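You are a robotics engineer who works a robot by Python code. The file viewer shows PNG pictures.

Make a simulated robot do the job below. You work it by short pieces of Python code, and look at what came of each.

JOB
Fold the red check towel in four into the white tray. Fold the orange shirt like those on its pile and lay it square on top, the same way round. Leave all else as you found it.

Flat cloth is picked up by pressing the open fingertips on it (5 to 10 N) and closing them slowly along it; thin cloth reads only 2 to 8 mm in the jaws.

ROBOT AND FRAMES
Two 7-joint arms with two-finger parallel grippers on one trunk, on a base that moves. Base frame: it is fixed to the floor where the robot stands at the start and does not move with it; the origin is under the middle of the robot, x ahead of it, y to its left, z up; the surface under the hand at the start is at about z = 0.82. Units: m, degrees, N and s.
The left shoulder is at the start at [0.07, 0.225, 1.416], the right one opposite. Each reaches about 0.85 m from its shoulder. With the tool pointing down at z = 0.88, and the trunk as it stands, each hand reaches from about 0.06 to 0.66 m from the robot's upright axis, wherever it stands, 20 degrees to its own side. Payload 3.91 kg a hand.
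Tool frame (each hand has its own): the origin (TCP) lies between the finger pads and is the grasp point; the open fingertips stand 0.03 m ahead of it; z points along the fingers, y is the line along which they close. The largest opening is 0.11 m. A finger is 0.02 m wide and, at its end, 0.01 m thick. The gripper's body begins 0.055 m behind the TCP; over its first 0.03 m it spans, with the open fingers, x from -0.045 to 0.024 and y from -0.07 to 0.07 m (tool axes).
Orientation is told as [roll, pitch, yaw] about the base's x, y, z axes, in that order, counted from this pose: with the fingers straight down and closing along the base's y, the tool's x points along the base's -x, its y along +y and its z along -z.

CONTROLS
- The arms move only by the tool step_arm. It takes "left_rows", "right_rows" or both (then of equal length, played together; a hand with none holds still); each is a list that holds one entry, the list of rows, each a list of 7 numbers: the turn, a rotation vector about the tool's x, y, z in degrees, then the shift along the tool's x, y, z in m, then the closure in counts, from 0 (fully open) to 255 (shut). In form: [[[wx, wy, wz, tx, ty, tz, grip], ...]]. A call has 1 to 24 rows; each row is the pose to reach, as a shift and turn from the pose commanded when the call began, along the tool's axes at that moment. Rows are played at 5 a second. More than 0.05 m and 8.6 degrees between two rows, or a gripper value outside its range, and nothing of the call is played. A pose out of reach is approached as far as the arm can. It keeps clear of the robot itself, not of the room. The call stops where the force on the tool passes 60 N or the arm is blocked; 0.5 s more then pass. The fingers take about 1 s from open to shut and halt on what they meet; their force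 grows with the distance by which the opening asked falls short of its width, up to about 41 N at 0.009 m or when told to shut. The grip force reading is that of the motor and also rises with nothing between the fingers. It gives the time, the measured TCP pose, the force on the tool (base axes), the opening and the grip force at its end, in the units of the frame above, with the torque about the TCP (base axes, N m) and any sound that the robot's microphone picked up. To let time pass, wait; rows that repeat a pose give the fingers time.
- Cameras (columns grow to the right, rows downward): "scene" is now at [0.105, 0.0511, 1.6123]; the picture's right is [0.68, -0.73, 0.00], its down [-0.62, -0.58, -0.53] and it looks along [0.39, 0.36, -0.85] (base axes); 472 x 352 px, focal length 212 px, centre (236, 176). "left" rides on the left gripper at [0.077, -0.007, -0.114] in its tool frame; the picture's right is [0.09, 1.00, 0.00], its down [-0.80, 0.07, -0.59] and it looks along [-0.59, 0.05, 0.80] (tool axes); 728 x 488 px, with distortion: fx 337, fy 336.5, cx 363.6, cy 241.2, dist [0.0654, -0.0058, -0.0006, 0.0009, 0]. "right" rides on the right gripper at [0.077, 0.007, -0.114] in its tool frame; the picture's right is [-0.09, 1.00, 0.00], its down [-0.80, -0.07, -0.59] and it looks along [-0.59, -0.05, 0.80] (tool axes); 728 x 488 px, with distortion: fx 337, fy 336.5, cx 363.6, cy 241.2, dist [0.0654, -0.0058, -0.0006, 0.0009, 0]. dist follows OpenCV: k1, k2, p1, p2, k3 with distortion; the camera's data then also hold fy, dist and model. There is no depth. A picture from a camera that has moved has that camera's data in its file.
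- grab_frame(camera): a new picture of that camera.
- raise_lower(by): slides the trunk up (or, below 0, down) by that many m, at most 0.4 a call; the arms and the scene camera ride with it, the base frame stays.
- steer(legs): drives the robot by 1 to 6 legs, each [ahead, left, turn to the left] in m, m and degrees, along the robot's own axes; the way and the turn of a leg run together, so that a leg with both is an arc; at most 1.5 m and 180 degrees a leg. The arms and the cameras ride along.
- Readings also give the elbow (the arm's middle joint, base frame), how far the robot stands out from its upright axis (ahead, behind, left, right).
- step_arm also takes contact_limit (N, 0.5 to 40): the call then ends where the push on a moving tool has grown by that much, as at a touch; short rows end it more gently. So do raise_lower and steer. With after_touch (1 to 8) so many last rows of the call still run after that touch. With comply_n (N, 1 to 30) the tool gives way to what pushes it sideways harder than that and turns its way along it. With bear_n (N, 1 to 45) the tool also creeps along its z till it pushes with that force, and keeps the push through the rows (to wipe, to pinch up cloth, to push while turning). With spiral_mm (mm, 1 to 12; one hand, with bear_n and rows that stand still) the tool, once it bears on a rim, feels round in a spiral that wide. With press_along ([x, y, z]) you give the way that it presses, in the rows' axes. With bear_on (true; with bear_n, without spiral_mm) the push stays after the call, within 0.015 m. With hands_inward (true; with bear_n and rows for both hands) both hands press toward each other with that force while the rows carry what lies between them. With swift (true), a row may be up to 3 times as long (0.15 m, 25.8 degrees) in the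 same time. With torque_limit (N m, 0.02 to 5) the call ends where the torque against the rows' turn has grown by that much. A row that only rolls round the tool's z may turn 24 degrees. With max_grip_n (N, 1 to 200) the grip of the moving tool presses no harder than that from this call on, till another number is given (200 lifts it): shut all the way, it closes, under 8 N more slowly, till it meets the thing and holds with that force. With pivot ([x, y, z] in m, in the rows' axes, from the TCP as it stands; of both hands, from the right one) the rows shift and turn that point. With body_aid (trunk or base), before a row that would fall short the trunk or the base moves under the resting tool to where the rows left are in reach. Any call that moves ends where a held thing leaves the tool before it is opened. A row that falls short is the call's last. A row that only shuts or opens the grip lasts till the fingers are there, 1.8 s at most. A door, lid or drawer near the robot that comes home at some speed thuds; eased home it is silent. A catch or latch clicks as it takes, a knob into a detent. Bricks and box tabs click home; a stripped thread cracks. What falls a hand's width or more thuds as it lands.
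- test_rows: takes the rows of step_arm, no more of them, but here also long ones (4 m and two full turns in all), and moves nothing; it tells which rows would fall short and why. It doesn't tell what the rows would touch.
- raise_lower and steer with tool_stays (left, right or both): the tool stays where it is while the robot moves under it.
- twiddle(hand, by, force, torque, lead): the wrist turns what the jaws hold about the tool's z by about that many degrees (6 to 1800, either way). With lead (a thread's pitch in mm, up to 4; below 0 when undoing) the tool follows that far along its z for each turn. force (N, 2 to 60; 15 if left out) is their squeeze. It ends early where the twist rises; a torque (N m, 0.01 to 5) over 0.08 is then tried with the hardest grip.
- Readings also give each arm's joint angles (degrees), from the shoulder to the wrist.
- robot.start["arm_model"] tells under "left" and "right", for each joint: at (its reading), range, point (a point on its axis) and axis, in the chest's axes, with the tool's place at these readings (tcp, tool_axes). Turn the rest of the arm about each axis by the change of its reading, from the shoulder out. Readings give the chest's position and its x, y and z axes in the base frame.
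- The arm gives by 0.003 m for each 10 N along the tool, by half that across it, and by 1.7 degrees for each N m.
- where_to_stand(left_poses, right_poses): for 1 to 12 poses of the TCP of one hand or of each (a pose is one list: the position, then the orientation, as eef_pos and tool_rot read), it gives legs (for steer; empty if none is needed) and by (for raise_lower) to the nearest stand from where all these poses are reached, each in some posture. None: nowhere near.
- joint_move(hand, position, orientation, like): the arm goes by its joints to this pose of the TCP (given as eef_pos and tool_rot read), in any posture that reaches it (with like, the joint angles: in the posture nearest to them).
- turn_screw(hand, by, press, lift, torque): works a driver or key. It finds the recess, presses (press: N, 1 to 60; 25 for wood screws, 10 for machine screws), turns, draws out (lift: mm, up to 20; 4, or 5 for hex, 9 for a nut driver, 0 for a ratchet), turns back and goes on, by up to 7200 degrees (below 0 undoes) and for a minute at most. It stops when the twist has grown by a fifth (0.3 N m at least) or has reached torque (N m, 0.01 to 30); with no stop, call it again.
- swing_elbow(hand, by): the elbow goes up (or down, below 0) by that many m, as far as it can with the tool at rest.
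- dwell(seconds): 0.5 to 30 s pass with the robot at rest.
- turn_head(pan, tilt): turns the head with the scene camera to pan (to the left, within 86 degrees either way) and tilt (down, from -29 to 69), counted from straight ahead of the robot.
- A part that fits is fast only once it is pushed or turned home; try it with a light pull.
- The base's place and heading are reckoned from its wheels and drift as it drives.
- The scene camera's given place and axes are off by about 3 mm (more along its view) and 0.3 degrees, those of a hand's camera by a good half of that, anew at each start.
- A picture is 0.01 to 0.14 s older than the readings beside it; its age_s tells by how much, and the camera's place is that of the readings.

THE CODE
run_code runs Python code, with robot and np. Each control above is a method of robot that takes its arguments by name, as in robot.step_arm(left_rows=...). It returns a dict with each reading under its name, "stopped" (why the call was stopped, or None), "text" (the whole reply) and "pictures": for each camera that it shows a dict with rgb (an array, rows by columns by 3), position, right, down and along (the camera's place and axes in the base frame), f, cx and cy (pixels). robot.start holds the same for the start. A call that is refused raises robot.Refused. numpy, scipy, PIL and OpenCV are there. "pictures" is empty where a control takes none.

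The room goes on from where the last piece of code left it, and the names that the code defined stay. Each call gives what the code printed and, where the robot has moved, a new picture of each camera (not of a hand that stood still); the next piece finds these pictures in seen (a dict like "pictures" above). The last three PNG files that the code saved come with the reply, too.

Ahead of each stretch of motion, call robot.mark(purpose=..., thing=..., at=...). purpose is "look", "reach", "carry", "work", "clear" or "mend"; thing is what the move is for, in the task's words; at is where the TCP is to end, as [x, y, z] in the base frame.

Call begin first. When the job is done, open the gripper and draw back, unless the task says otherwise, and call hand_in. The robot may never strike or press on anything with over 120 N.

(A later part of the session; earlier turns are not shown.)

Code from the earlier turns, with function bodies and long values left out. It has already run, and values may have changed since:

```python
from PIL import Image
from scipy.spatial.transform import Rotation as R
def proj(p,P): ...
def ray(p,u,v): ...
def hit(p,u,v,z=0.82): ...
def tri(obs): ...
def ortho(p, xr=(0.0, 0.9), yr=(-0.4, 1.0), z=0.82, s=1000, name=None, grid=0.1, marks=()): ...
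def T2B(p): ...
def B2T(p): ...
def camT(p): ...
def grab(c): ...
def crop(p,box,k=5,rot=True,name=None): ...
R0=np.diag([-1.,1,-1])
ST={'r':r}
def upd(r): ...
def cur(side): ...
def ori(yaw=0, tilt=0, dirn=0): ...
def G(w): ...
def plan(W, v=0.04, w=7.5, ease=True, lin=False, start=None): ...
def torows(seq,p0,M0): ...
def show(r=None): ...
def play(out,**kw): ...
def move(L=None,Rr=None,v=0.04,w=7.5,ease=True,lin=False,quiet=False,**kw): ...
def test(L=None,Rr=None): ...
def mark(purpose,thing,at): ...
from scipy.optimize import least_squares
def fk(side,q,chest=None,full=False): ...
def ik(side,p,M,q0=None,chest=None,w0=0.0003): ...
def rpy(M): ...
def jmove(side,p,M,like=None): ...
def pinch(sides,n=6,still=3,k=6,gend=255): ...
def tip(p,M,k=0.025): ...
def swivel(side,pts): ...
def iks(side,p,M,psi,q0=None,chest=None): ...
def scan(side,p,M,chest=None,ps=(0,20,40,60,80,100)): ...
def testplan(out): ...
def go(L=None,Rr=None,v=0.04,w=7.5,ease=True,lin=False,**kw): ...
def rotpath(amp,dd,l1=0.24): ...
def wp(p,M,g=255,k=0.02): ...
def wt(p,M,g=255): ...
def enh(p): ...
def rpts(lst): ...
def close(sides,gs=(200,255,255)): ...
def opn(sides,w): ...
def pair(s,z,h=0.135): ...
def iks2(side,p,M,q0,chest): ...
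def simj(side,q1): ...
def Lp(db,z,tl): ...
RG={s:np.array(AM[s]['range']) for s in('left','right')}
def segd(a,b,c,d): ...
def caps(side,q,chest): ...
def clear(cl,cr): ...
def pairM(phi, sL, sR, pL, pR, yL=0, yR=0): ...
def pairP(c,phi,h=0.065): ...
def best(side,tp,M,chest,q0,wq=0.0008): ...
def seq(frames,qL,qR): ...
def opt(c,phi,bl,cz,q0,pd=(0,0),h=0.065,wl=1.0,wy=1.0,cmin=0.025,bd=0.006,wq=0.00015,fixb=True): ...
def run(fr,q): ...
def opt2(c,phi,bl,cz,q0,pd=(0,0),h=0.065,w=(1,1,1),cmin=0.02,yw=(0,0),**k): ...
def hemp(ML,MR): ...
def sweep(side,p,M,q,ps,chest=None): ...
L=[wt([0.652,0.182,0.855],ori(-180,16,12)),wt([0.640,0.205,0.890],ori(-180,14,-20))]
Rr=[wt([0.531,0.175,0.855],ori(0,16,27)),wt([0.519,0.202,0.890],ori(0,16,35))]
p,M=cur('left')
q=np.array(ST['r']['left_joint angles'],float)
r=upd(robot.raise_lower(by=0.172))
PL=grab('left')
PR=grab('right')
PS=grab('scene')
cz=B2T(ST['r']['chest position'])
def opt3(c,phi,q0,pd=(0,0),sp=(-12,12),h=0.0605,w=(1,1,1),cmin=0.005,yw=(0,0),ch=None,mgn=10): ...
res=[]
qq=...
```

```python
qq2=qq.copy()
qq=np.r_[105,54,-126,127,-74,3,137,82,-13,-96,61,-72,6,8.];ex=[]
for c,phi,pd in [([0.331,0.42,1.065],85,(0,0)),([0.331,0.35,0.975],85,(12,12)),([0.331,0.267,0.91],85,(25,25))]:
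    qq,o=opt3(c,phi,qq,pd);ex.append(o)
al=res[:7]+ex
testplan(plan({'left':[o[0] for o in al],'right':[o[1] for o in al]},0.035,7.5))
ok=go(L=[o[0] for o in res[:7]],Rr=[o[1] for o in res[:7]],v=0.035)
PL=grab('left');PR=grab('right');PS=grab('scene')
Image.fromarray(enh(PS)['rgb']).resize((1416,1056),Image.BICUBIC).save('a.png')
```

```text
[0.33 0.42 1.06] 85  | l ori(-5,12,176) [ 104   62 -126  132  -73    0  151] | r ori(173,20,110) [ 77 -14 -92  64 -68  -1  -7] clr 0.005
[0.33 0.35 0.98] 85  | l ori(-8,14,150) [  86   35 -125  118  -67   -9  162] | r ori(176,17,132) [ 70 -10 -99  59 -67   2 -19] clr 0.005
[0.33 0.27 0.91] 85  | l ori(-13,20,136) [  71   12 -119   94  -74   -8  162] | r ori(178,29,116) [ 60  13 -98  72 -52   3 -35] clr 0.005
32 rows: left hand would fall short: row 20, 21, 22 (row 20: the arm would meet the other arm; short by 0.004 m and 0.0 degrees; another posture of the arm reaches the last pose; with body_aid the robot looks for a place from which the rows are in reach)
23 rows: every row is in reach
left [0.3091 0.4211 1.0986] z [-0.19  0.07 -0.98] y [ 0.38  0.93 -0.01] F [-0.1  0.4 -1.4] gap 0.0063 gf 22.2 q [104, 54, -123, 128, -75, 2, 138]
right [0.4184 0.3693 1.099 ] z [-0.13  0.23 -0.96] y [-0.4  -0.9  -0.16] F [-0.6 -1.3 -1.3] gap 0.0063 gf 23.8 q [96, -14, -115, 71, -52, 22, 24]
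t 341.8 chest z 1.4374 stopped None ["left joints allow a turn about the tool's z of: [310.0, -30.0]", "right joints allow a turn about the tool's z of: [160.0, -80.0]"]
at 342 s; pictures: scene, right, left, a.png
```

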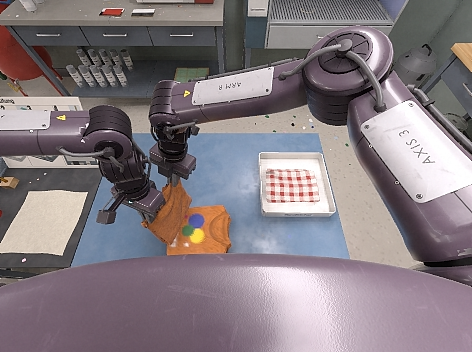

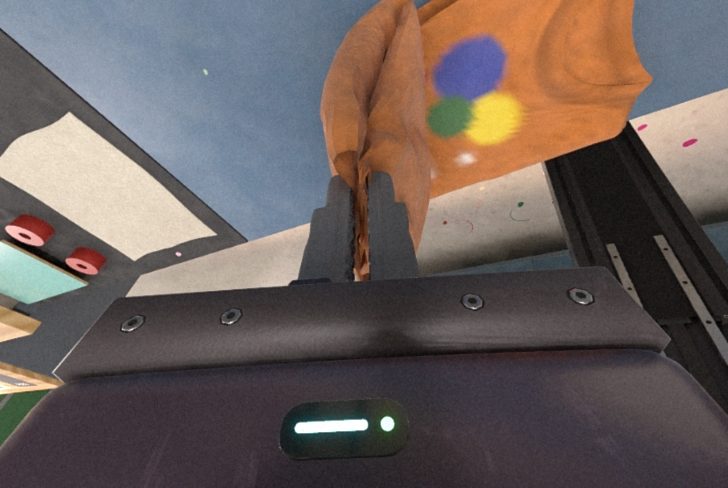

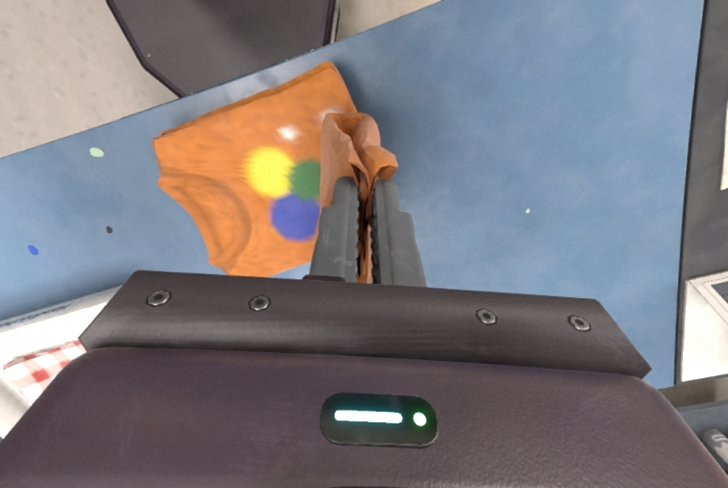

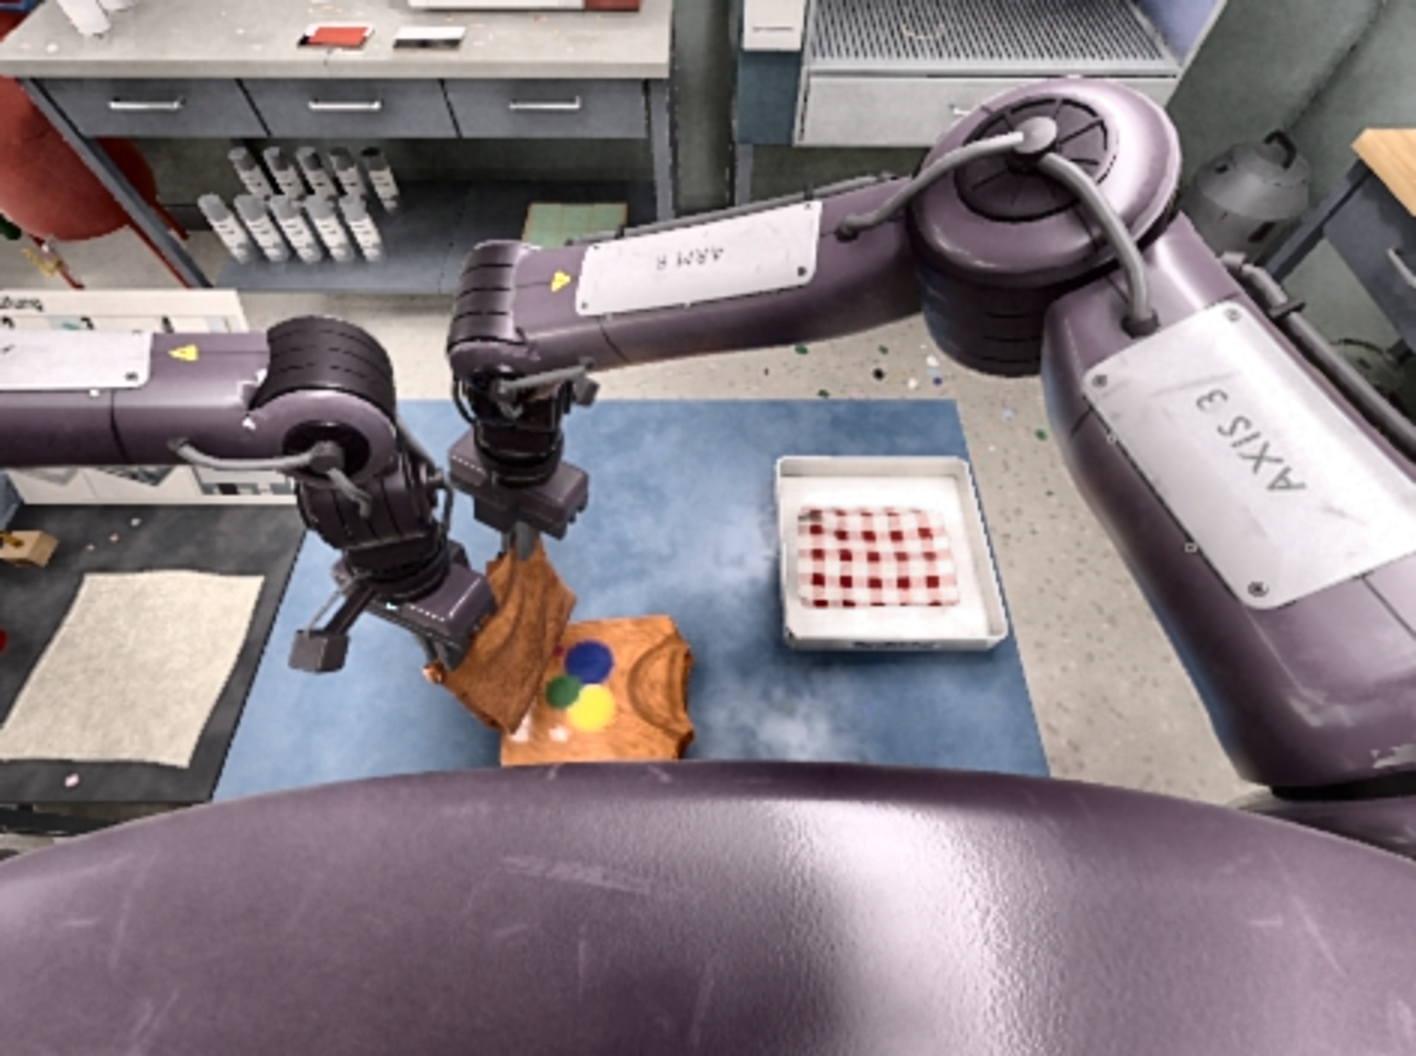

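```python
print('yellow',tri([(PL,270,172),(PR,497,119),(PS,196.5,235.8)]))
print('blue',tri([(PR,470,67),(PS,195.7,220.5)]))
print('near neck',tri([(PL,160,183),(PR,652,78),(PS,230.5,245)]))
print('near shoulder',tri([(PL,153,139),(PR,620,135)]))
print('bundle near bottom',tri([(PL,326,114),(PS,171,244.5)]))
ortho(enh(PL),(0.18,0.5),(0.15,0.52),z=0.88,s=2400,name='a.png',grid=0.05)
ortho(enh(PR),(0.18,0.5),(0.15,0.52),z=0.88,s=2400,name='b.png',grid=0.05)
ortho(enh(PS),(0.18,0.5),(0.15,0.52),z=0.88,s=2400,name='c.png',grid=0.05)
qq=np.r_[ST['r']['left_joint angles'],ST['r']['right_joint angles']].astype(float);ex=[]
for c,phi,pd,sp in [([0.331,0.42,1.065],90,(0,0),(-9,12)),([0.331,0.35,0.975],90,(8,12),(-7,12)),([0.331,0.267,0.91],90,(20,25),(-7,12))]:
    qq,o=opt3(c,phi,qq,pd,sp,cmin=0.02);ex.append(o)
testplan(plan({'left':[o[0] for o in ex],'right':[o[1] for o in ex]},0.03,7.5))
```

```text
yellow (array([0.30955574, 0.32267482, 0.88005453]), [array([-0.5, -0.1]), array([-3.1,  1.4]), array([ 0.7, -0.1])])
blue (array([0.36508793, 0.33162978, 0.8786042 ]), [array([-2.3,  1.6]), array([ 0.5, -0.1])])
near neck (array([0.28542738, 0.2046618 , 0.86612417]), [array([-1.6, -3.9]), array([-0.9, -0. ]), array([ 0.3, -1.2])])
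near shoulder (array([0.24848603, 0.22903926, 0.87960135]), [array([-0.9, -0. ]), array([-1. , -0.2])])
bundle near bottom (array([0.27274493, 0.40032851, 0.91187239]), [array([ 0. , -0.5]), array([ 0.1, -0.1])])
[0.33 0.42 1.06] 90  | l ori(0,9,-163) [  96   68 -118  134  -74   -4  154] | r ori(178,24,118) [ 81 -14 -99  63 -61  11 -10] clr 0.020
[0.33 0.35 0.98] 90  | l ori(-3,7,160) [  73   45 -110  122  -72  -21  162] | r ori(-179,18,138) [  74  -13 -107   57  -63   11  -20] clr 0.020
[0.33 0.27 0.91] 90  | l ori(-7,11,148) [  62   23 -108  101  -74  -22  162] | r ori(-177,28,119) [  65   10 -106   70  -49    8  -34] clr 0.020
13 rows: every row is in reach
at 343 s; pictures: scene, a.png, b.png, c.png
```

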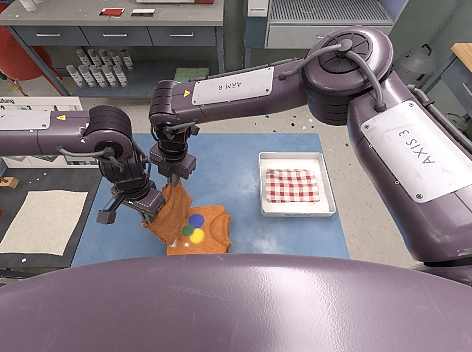

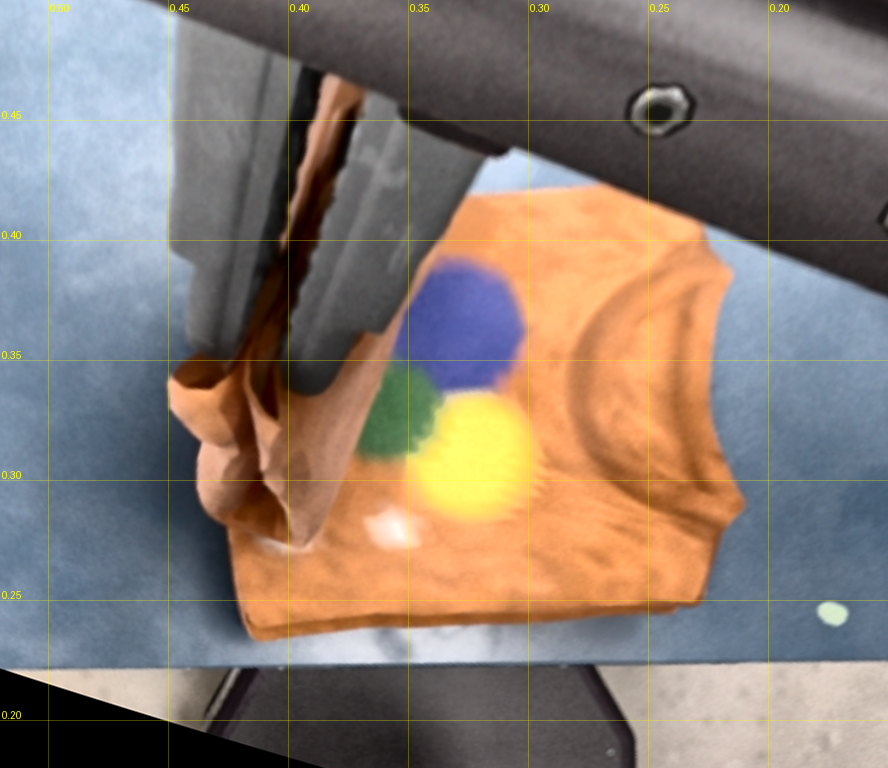

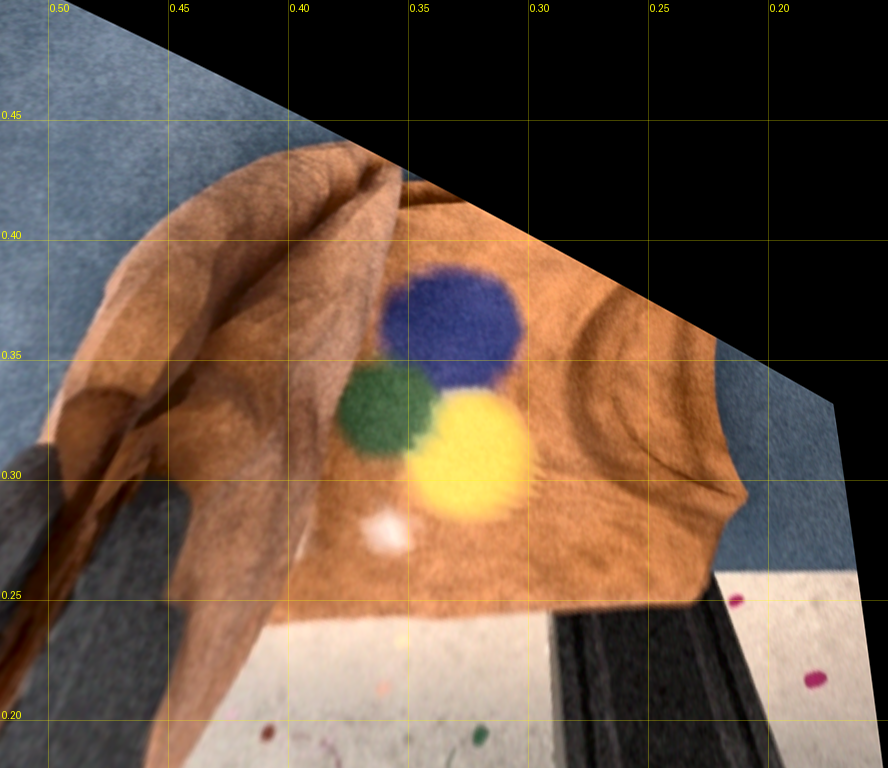

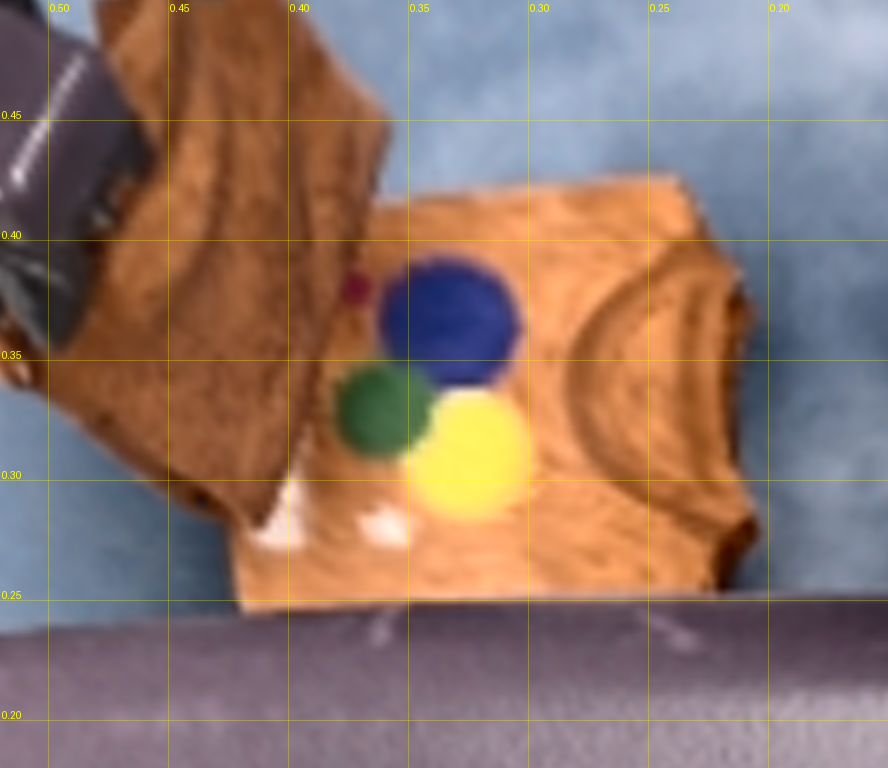

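```python
qq=np.r_[ST['r']['left_joint angles'],ST['r']['right_joint angles']].astype(float);ex=[]
for c,phi,pd,sp in [([0.340,0.425,1.066],80,(3,8),(-10,12)),([0.327,0.438,1.055],92,(6,15),(-9,12)),([0.328,0.415,1.015],92,(6,15),(-8,12)),([0.33,0.35,0.965],92,(8,14),(-7,12)),([0.334,0.267,0.91],92,(20,25),(-7,12))]:
    qq,o=opt3(c,phi,qq,pd,sp,cmin=0.02);ex.append(o)
if testplan(plan({'left':[o[0] for o in ex],'right':[o[1] for o in ex]},0.03,7.5)):
    ok=go(L=[o[0] for o in ex[:2]],Rr=[o[1] for o in ex[:2]],v=0.02,w=6)
    PL=grab('left');PR=grab('right');PS=grab('scene')
    ortho(enh(PL),(0.18,0.5),(0.15,0.52),z=0.89,s=2400,name='a.png',grid=0.05)
    ortho(enh(PR),(0.18,0.5),(0.15,0.52),z=0.89,s=2400,name='b.png',grid=0.05)
    ortho(enh(PS),(0.18,0.5),(0.15,0.52),z=0.89,s=2400,name='c.png',grid=0.05)
```

```text
[0.34 0.42 1.07] 80  | l ori(-10,8,154) [ 104   62 -126  134  -74   -6  149] | r ori(170,23,115) [  84  -13 -103   65  -59   13    1] clr 0.020
[0.33 0.44 1.06] 92  | l ori(3,9,155) [ 101   62 -126  134  -74   -8  161] | r ori(-178,29,115) [ 76 -13 -97  61 -59   9 -18] clr 0.020
[0.33 0.42 1.01] 92  | l ori(2,7,149) [  88   57 -120  130  -71  -17  162] | r ori(-177,25,117) [ 70 -13 -95  57 -63   3 -25] clr 0.020
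[0.33 0.35 0.96] 92  | l ori(-1,7,163) [  67   46 -105  120  -74  -24  162] | r ori(-176,19,135) [  69  -12 -100   54  -67    5  -29] clr 0.020
[0.33 0.27 0.91] 92  | l ori(-5,10,155) [  60   24 -105  101  -74  -24  162] | r ori(-175,28,120) [ 59  10 -96  67 -57   2 -43] clr 0.020
14 rows: every row is in reach
7 rows: every row is in reach
left [0.2705 0.4341 1.0845] z [-0.14  0.07 -0.99] y [-0.04  1.    0.07] F [-0.3 -0.8 -2.4] gap 0.0063 gf 22.5 q [100, 61, -125, 135, -75, -8, 162]
right [0.3942 0.4269 1.0816] z [-0.21  0.44 -0.87] y [-0.01 -0.89 -0.45] F [ 0.9 -1.7  1. ] gap 0.0063 gf 23.7 q [92, -15, -119, 70, -34, 23, 4]
t 344.5 chest z 1.4366 stopped None ["left joints allow a turn about the tool's z of: [330.0, -10.0]", "right joints allow a turn about the tool's z of: [210.0, -60.0]"]
at 345 s; pictures: scene, right, left, a.png, b.png, c.png
```

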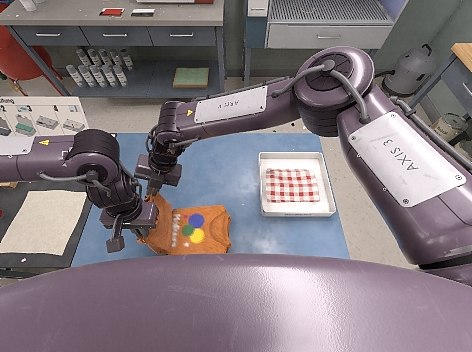

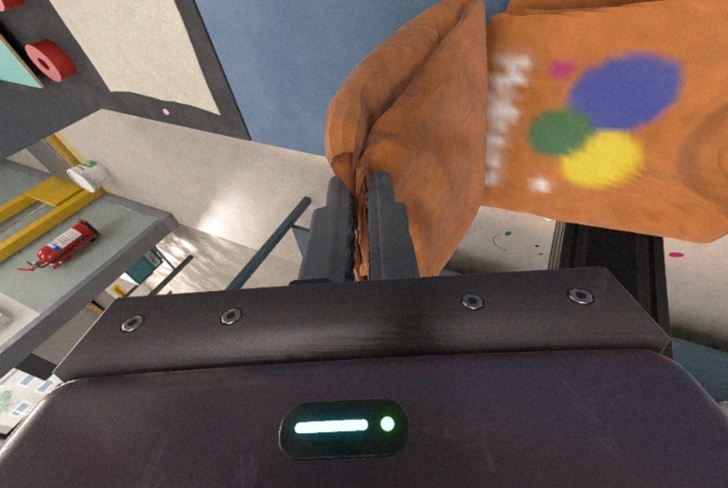

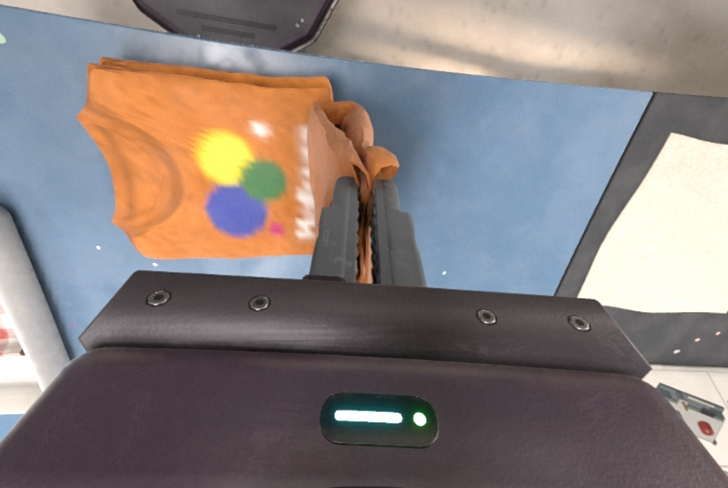

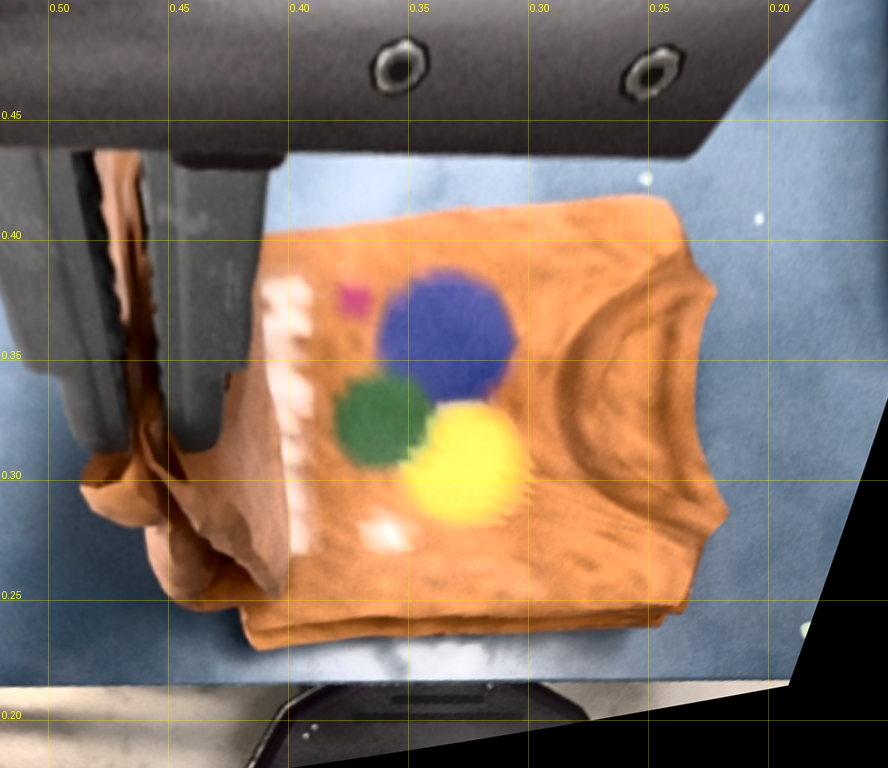

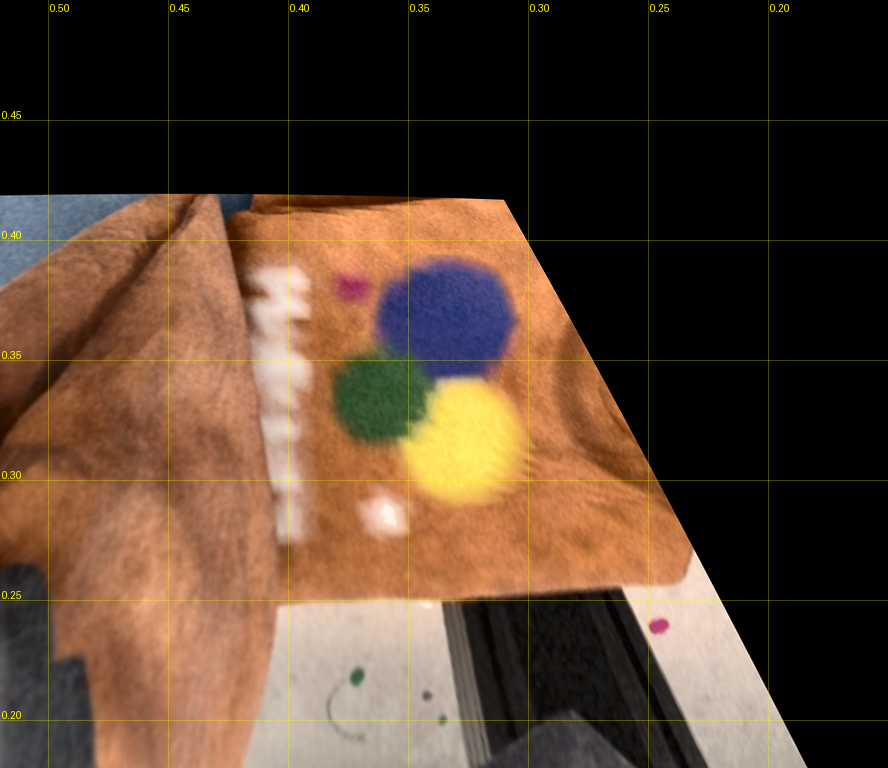

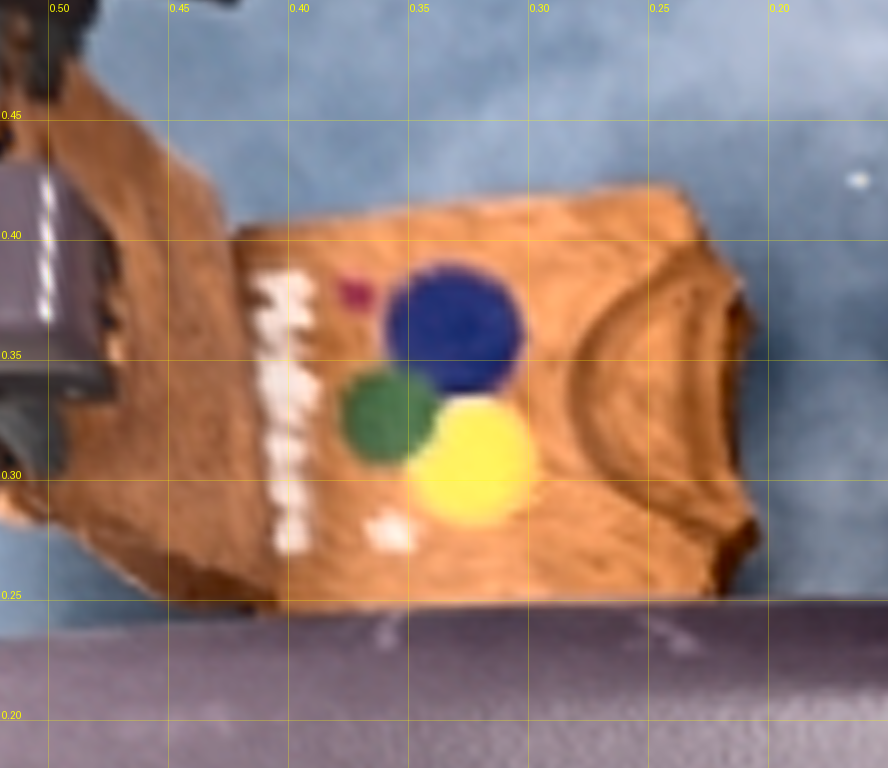

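```python
qq=np.r_[ST['r']['left_joint angles'],ST['r']['right_joint angles']].astype(float);ex=[]
for c,phi,pd,sp in [([0.323,0.437,1.036],87,(6,15),(-9,12)),([0.324,0.402,1.018],87,(8,15),(-8,12)),([0.326,0.36,0.992],88,(10,15),(-7,12)),([0.329,0.32,0.96],89,(14,18),(-7,12)),([0.333,0.267,0.905],91,(20,25),(-7,12))]:
    qq,o=opt3(c,phi,qq,pd,sp,cmin=0.02);ex.append(o)
if testplan(plan({'left':[o[0] for o in ex],'right':[o[1] for o in ex]},0.03,7.5)):
    ok=go(L=[o[0] for o in ex[:4]],Rr=[o[1] for o in ex[:4]],v=0.016,w=5)
    PL=grab('left');PR=grab('right');PS=grab('scene')
    ortho(enh(PL),(0.18,0.5),(0.15,0.52),z=0.895,s=2400,name='a.png',grid=0.05)
    ortho(enh(PR),(0.18,0.5),(0.15,0.52),z=0.895,s=2400,name='b.png',grid=0.05)
    ortho(enh(PS),(0.18,0.5),(0.15,0.52),z=0.895,s=2400,name='c.png',grid=0.05)
```

```text
[0.32 0.44 1.04] 87  | l ori(-2,9,140) [  97   61 -127  133  -73  -13  157] | r ori(177,27,112) [  79  -13 -105   64  -52   11   -7] clr 0.020
[0.32 0.4  1.02] 87  | l ori(-4,9,138) [  87   53 -119  131  -74  -16  162] | r ori(178,22,123) [  76  -13 -101   61  -62    8  -14] clr 0.020
[0.33 0.36 0.99] 88  | l ori(-5,8,153) [  76   47 -111  125  -74  -19  162] | r ori(180,20,130) [  75   -9 -104   63  -62    8  -17] clr 0.020
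[0.33 0.32 0.96] 89  | l ori(-6,8,158) [  69   38 -108  117  -74  -21  162] | r ori(-179,22,126) [  72   -1 -106   68  -57    7  -22] clr 0.020
[0.33 0.27 0.9 ] 91  | l ori(-6,11,148) [  61   22 -107  100  -74  -23  162] | r ori(-176,28,120) [  66    9 -109   69  -47   10  -34] clr 0.020
10 rows: every row is in reach
12 rows: every row is in reach
left [0.273  0.3195 0.99  ] z [-0.14  0.05 -0.99] y [0.11 0.99 0.04] F [ 0.1 -0.4 -1.1] gap 0.0063 gf 22.5 q [80, 33, -120, 118, -66, -16, 166]
right [0.3949 0.3091 0.9874] z [-0.22  0.31 -0.93] y [-0.02 -0.95 -0.31] F [0.2 0.4 0.2] gap 0.0063 gf 23.4 q [86, -5, -126, 75, -37, 19, -4]
t 350.7 chest z 1.4375 stopped None ["left joints allow a turn about the tool's z of: [350.0, -10.0]", "right joints allow a turn about the tool's z of: [190.0, -150.0]"]
at 351 s; pictures: scene, right, left, a.png, b.png, c.png
```

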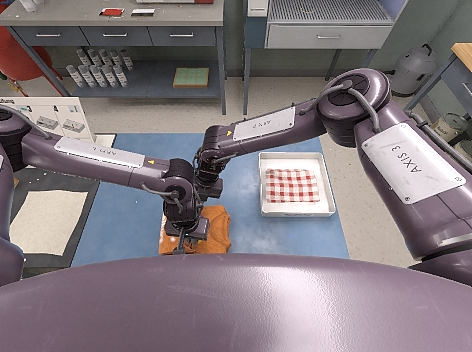

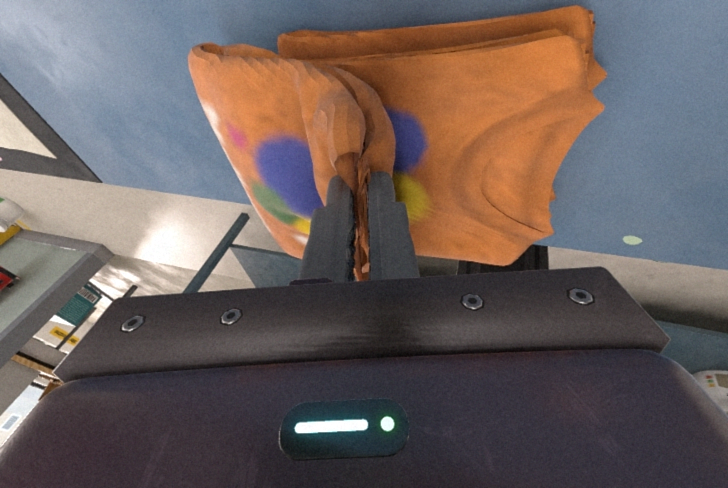

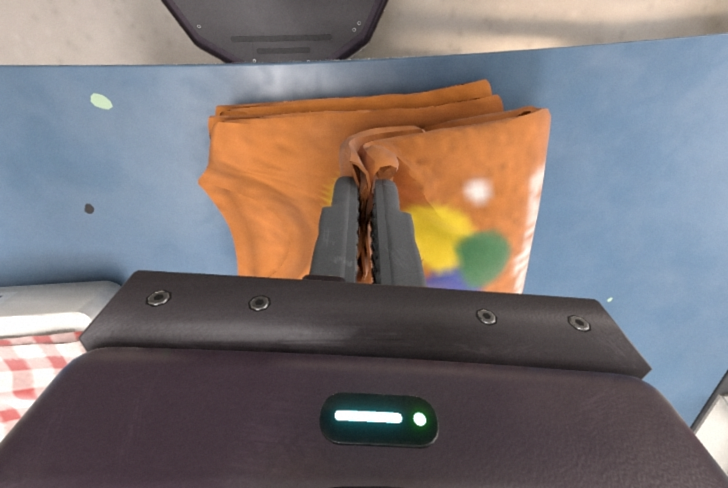

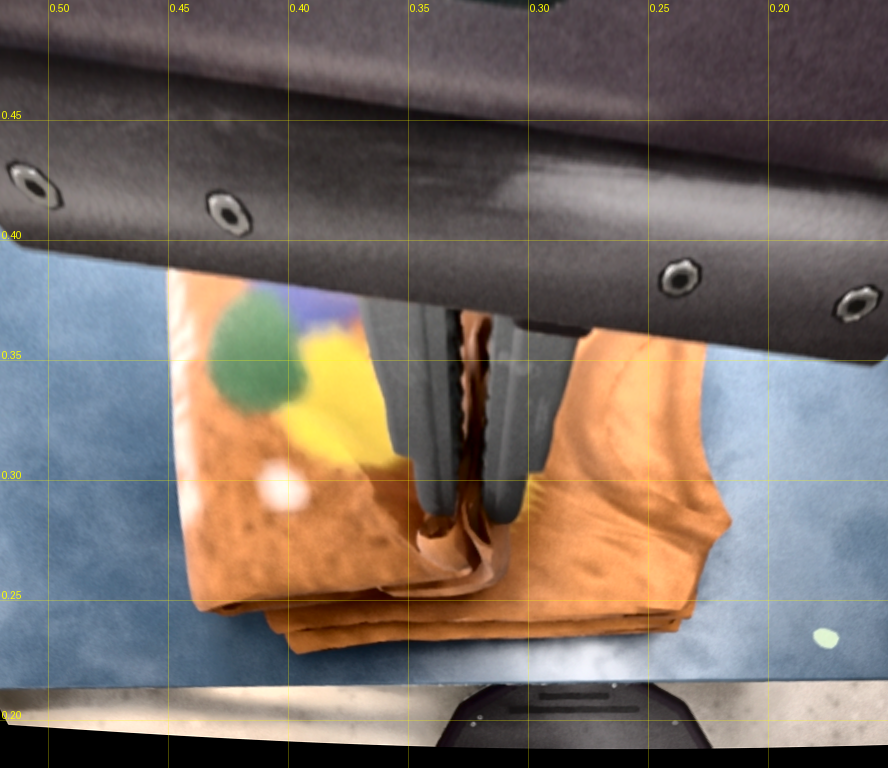

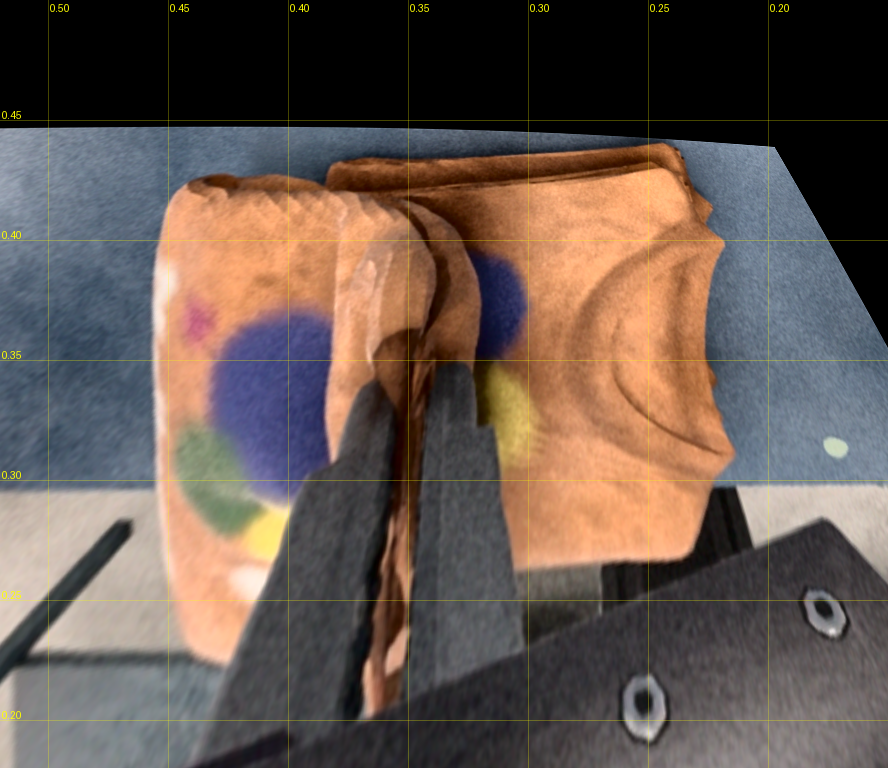

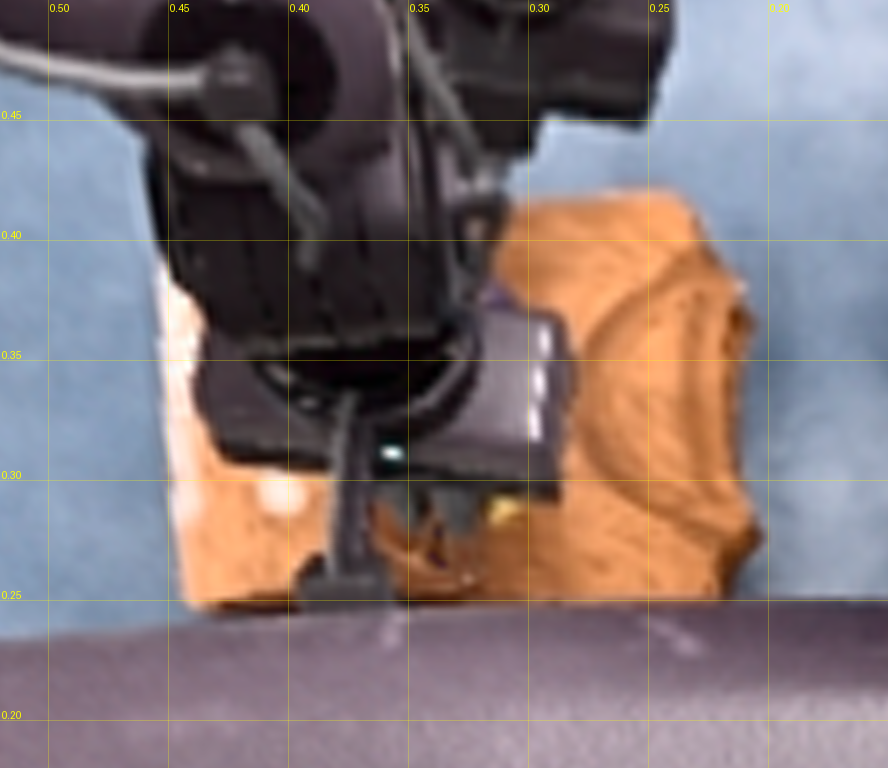

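```python
qq=np.r_[ST['r']['left_joint angles'],ST['r']['right_joint angles']].astype(float);ex=[]
for c,phi,pd,sp in [([0.330,0.293,0.938],90,(18,22),(-8,12)),([0.333,0.272,0.906],91,(25,28),(-8,12))]:
    qq,o=opt3(c,phi,qq,pd,sp,cmin=0.015);ex.append(o)
ok=go(L=[o[0] for o in ex],Rr=[o[1] for o in ex],v=0.014,w=5)
PL=grab('left');PR=grab('right');PS=grab('scene')
ortho(enh(PL),(0.18,0.5),(0.15,0.52),z=0.895,s=2400,name='a.png',grid=0.05)
ortho(enh(PR),(0.18,0.5),(0.15,0.52),z=0.895,s=2400,name='b.png',grid=0.05)
ortho(enh(PS),(0.18,0.5),(0.15,0.52),z=0.895,s=2400,name='c.png',grid=0.05)
```

```text
[0.33 0.29 0.94] 90  | l ori(-7,12,156) [  67   29 -109  108  -74  -18  162] | r ori(-178,26,121) [  82    0 -128   75  -32   18  -10] clr 0.015
[0.33 0.27 0.91] 91  | l ori(-8,15,143) [  66   18 -112   97  -74  -16  162] | r ori(-176,31,118) [  77    4 -131   72  -24   21  -18] clr 0.015
8 rows: every row is in reach
left [0.2794 0.2659 0.935 ] z [-0.21  0.16 -0.97] y [0.15 0.98 0.13] F [-0.8 -0.4  0.5] gap 0.0063 gf 22.4 q [72, 15, -120, 98, -69, -11, 166]
right [0.4014 0.26   0.9319] z [-0.24  0.46 -0.85] y [ 0.01 -0.88 -0.48] F [ 1.9 -1.2  0.7] gap 0.0063 gf 23.7 q [76, 6, -128, 73, -26, 19, -19]
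t 353.6 chest z 1.437 stopped None ["left joints allow a turn about the tool's z of: [350.0, -10.0]", "right joints allow a turn about the tool's z of: [180.0, -140.0]"]
at 354 s; pictures: scene, right, left, a.png, b.png, c.png
```

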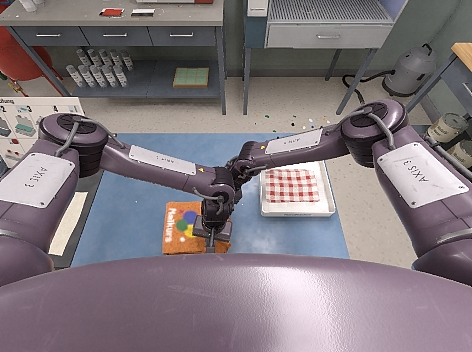

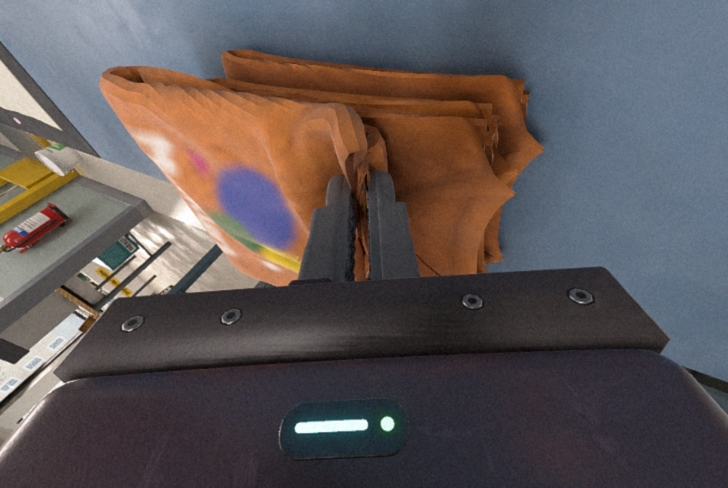

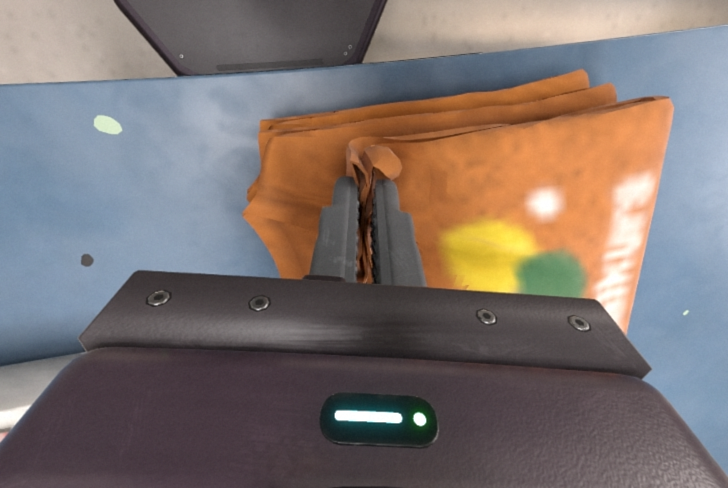

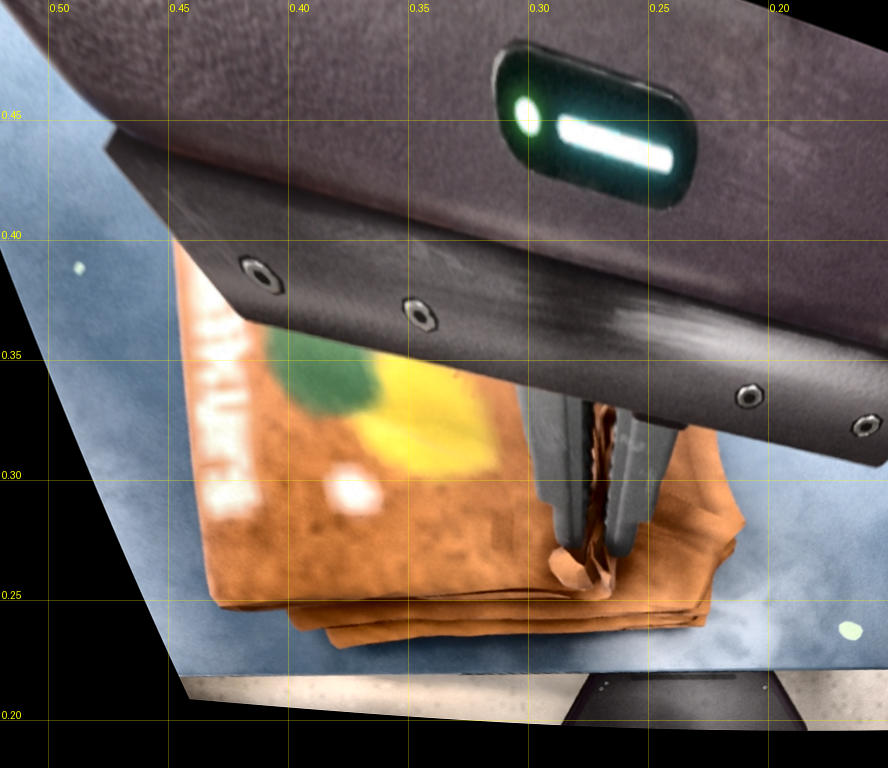

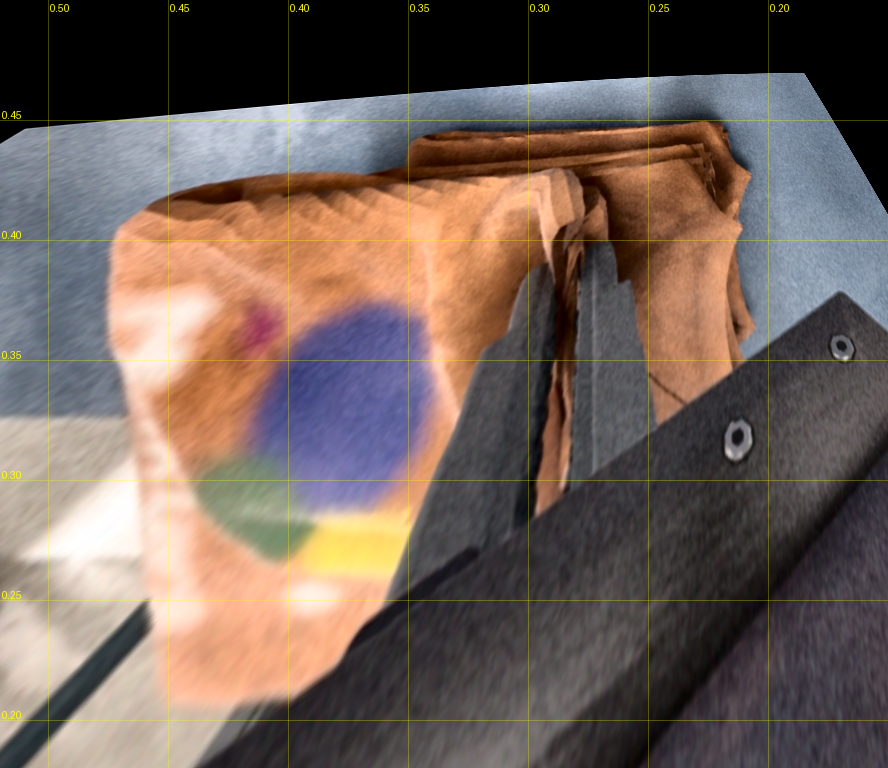

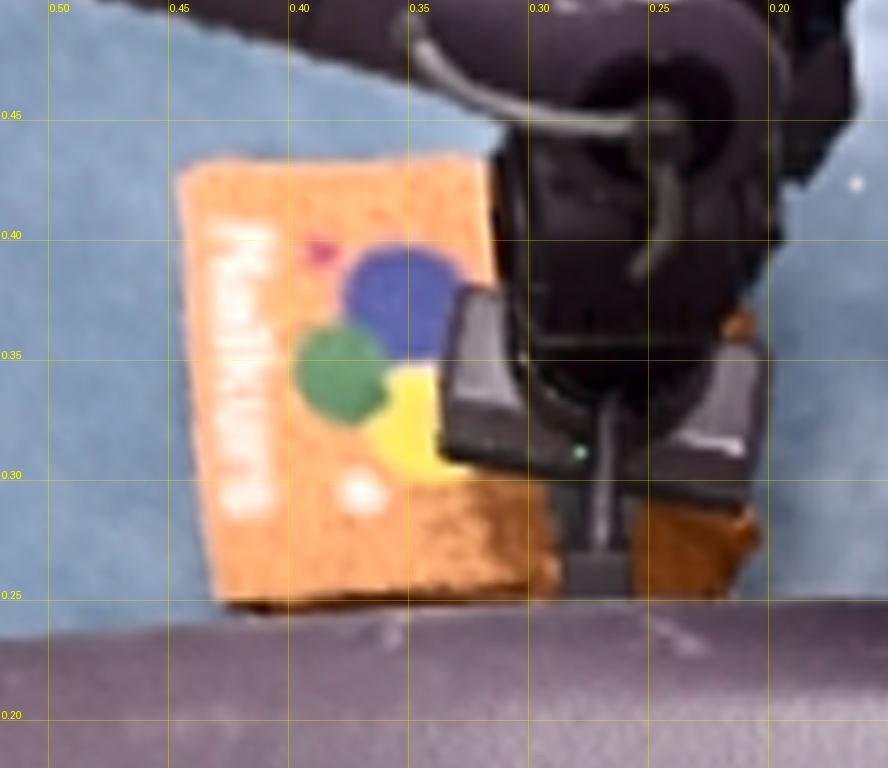

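```python
qq=np.r_[ST['r']['left_joint angles'],ST['r']['right_joint angles']].astype(float);ex=[]
for c,phi,pd,sp in [([0.331,0.274,0.925],90,(25,28),(-8,12)),([0.328,0.262,0.922],88.5,(25,28),(-8,12)),([0.328,0.257,0.907],88.5,(25,28),(-8,12))]:
    qq,o=opt3(c,phi,qq,pd,sp,cmin=0.015);ex.append(o)
ok=go(L=[o[0] for o in ex],Rr=[o[1] for o in ex],v=0.01,w=5)
PL=grab('left');PR=grab('right');PS=grab('scene')
ortho(enh(PL),(0.18,0.5),(0.15,0.52),z=0.90,s=2400,name='a.png',grid=0.05)
ortho(enh(PS),(0.18,0.5),(0.15,0.52),z=0.905,s=2400,name='c.png',grid=0.05)
```

```text
[0.33 0.27 0.92] 90  | l ori(-11,15,145) [  69   20 -113  101  -74  -13  162] | r ori(-176,32,117) [  78    7 -127   76  -27   19  -18] clr 0.015
[0.33 0.26 0.92] 88.5  | l ori(-12,15,144) [  69   17 -114  100  -74  -13  162] | r ori(-178,32,116) [  78    9 -127   78  -26   17  -18] clr 0.015
[0.33 0.26 0.91] 88.5  | l ori(-11,15,140) [  67   15 -114   96  -74  -15  162] | r ori(-178,32,116) [  76    9 -128   76  -25   18  -19] clr 0.015
7 rows: every row is in reach
left [0.2735 0.2537 0.9358] z [-0.2   0.17 -0.96] y [0.21 0.97 0.12] F [-0.1 -0.6  0.2] gap 0.0063 gf 22.6 q [72, 12, -120, 98, -69, -11, 166]
right [0.3955 0.2411 0.9326] z [-0.23  0.47 -0.85] y [-0.02 -0.88 -0.48] F [ 0.7 -1.   0.4] gap 0.0063 gf 23.7 q [77, 10, -128, 78, -26, 17, -19]
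t 355.6 chest z 1.4364 stopped None ["left joints allow a turn about the tool's z of: [350.0, -10.0]", "right joints allow a turn about the tool's z of: [180.0, -140.0]"]
at 356 s; pictures: scene, right, left, a.png, c.png
```

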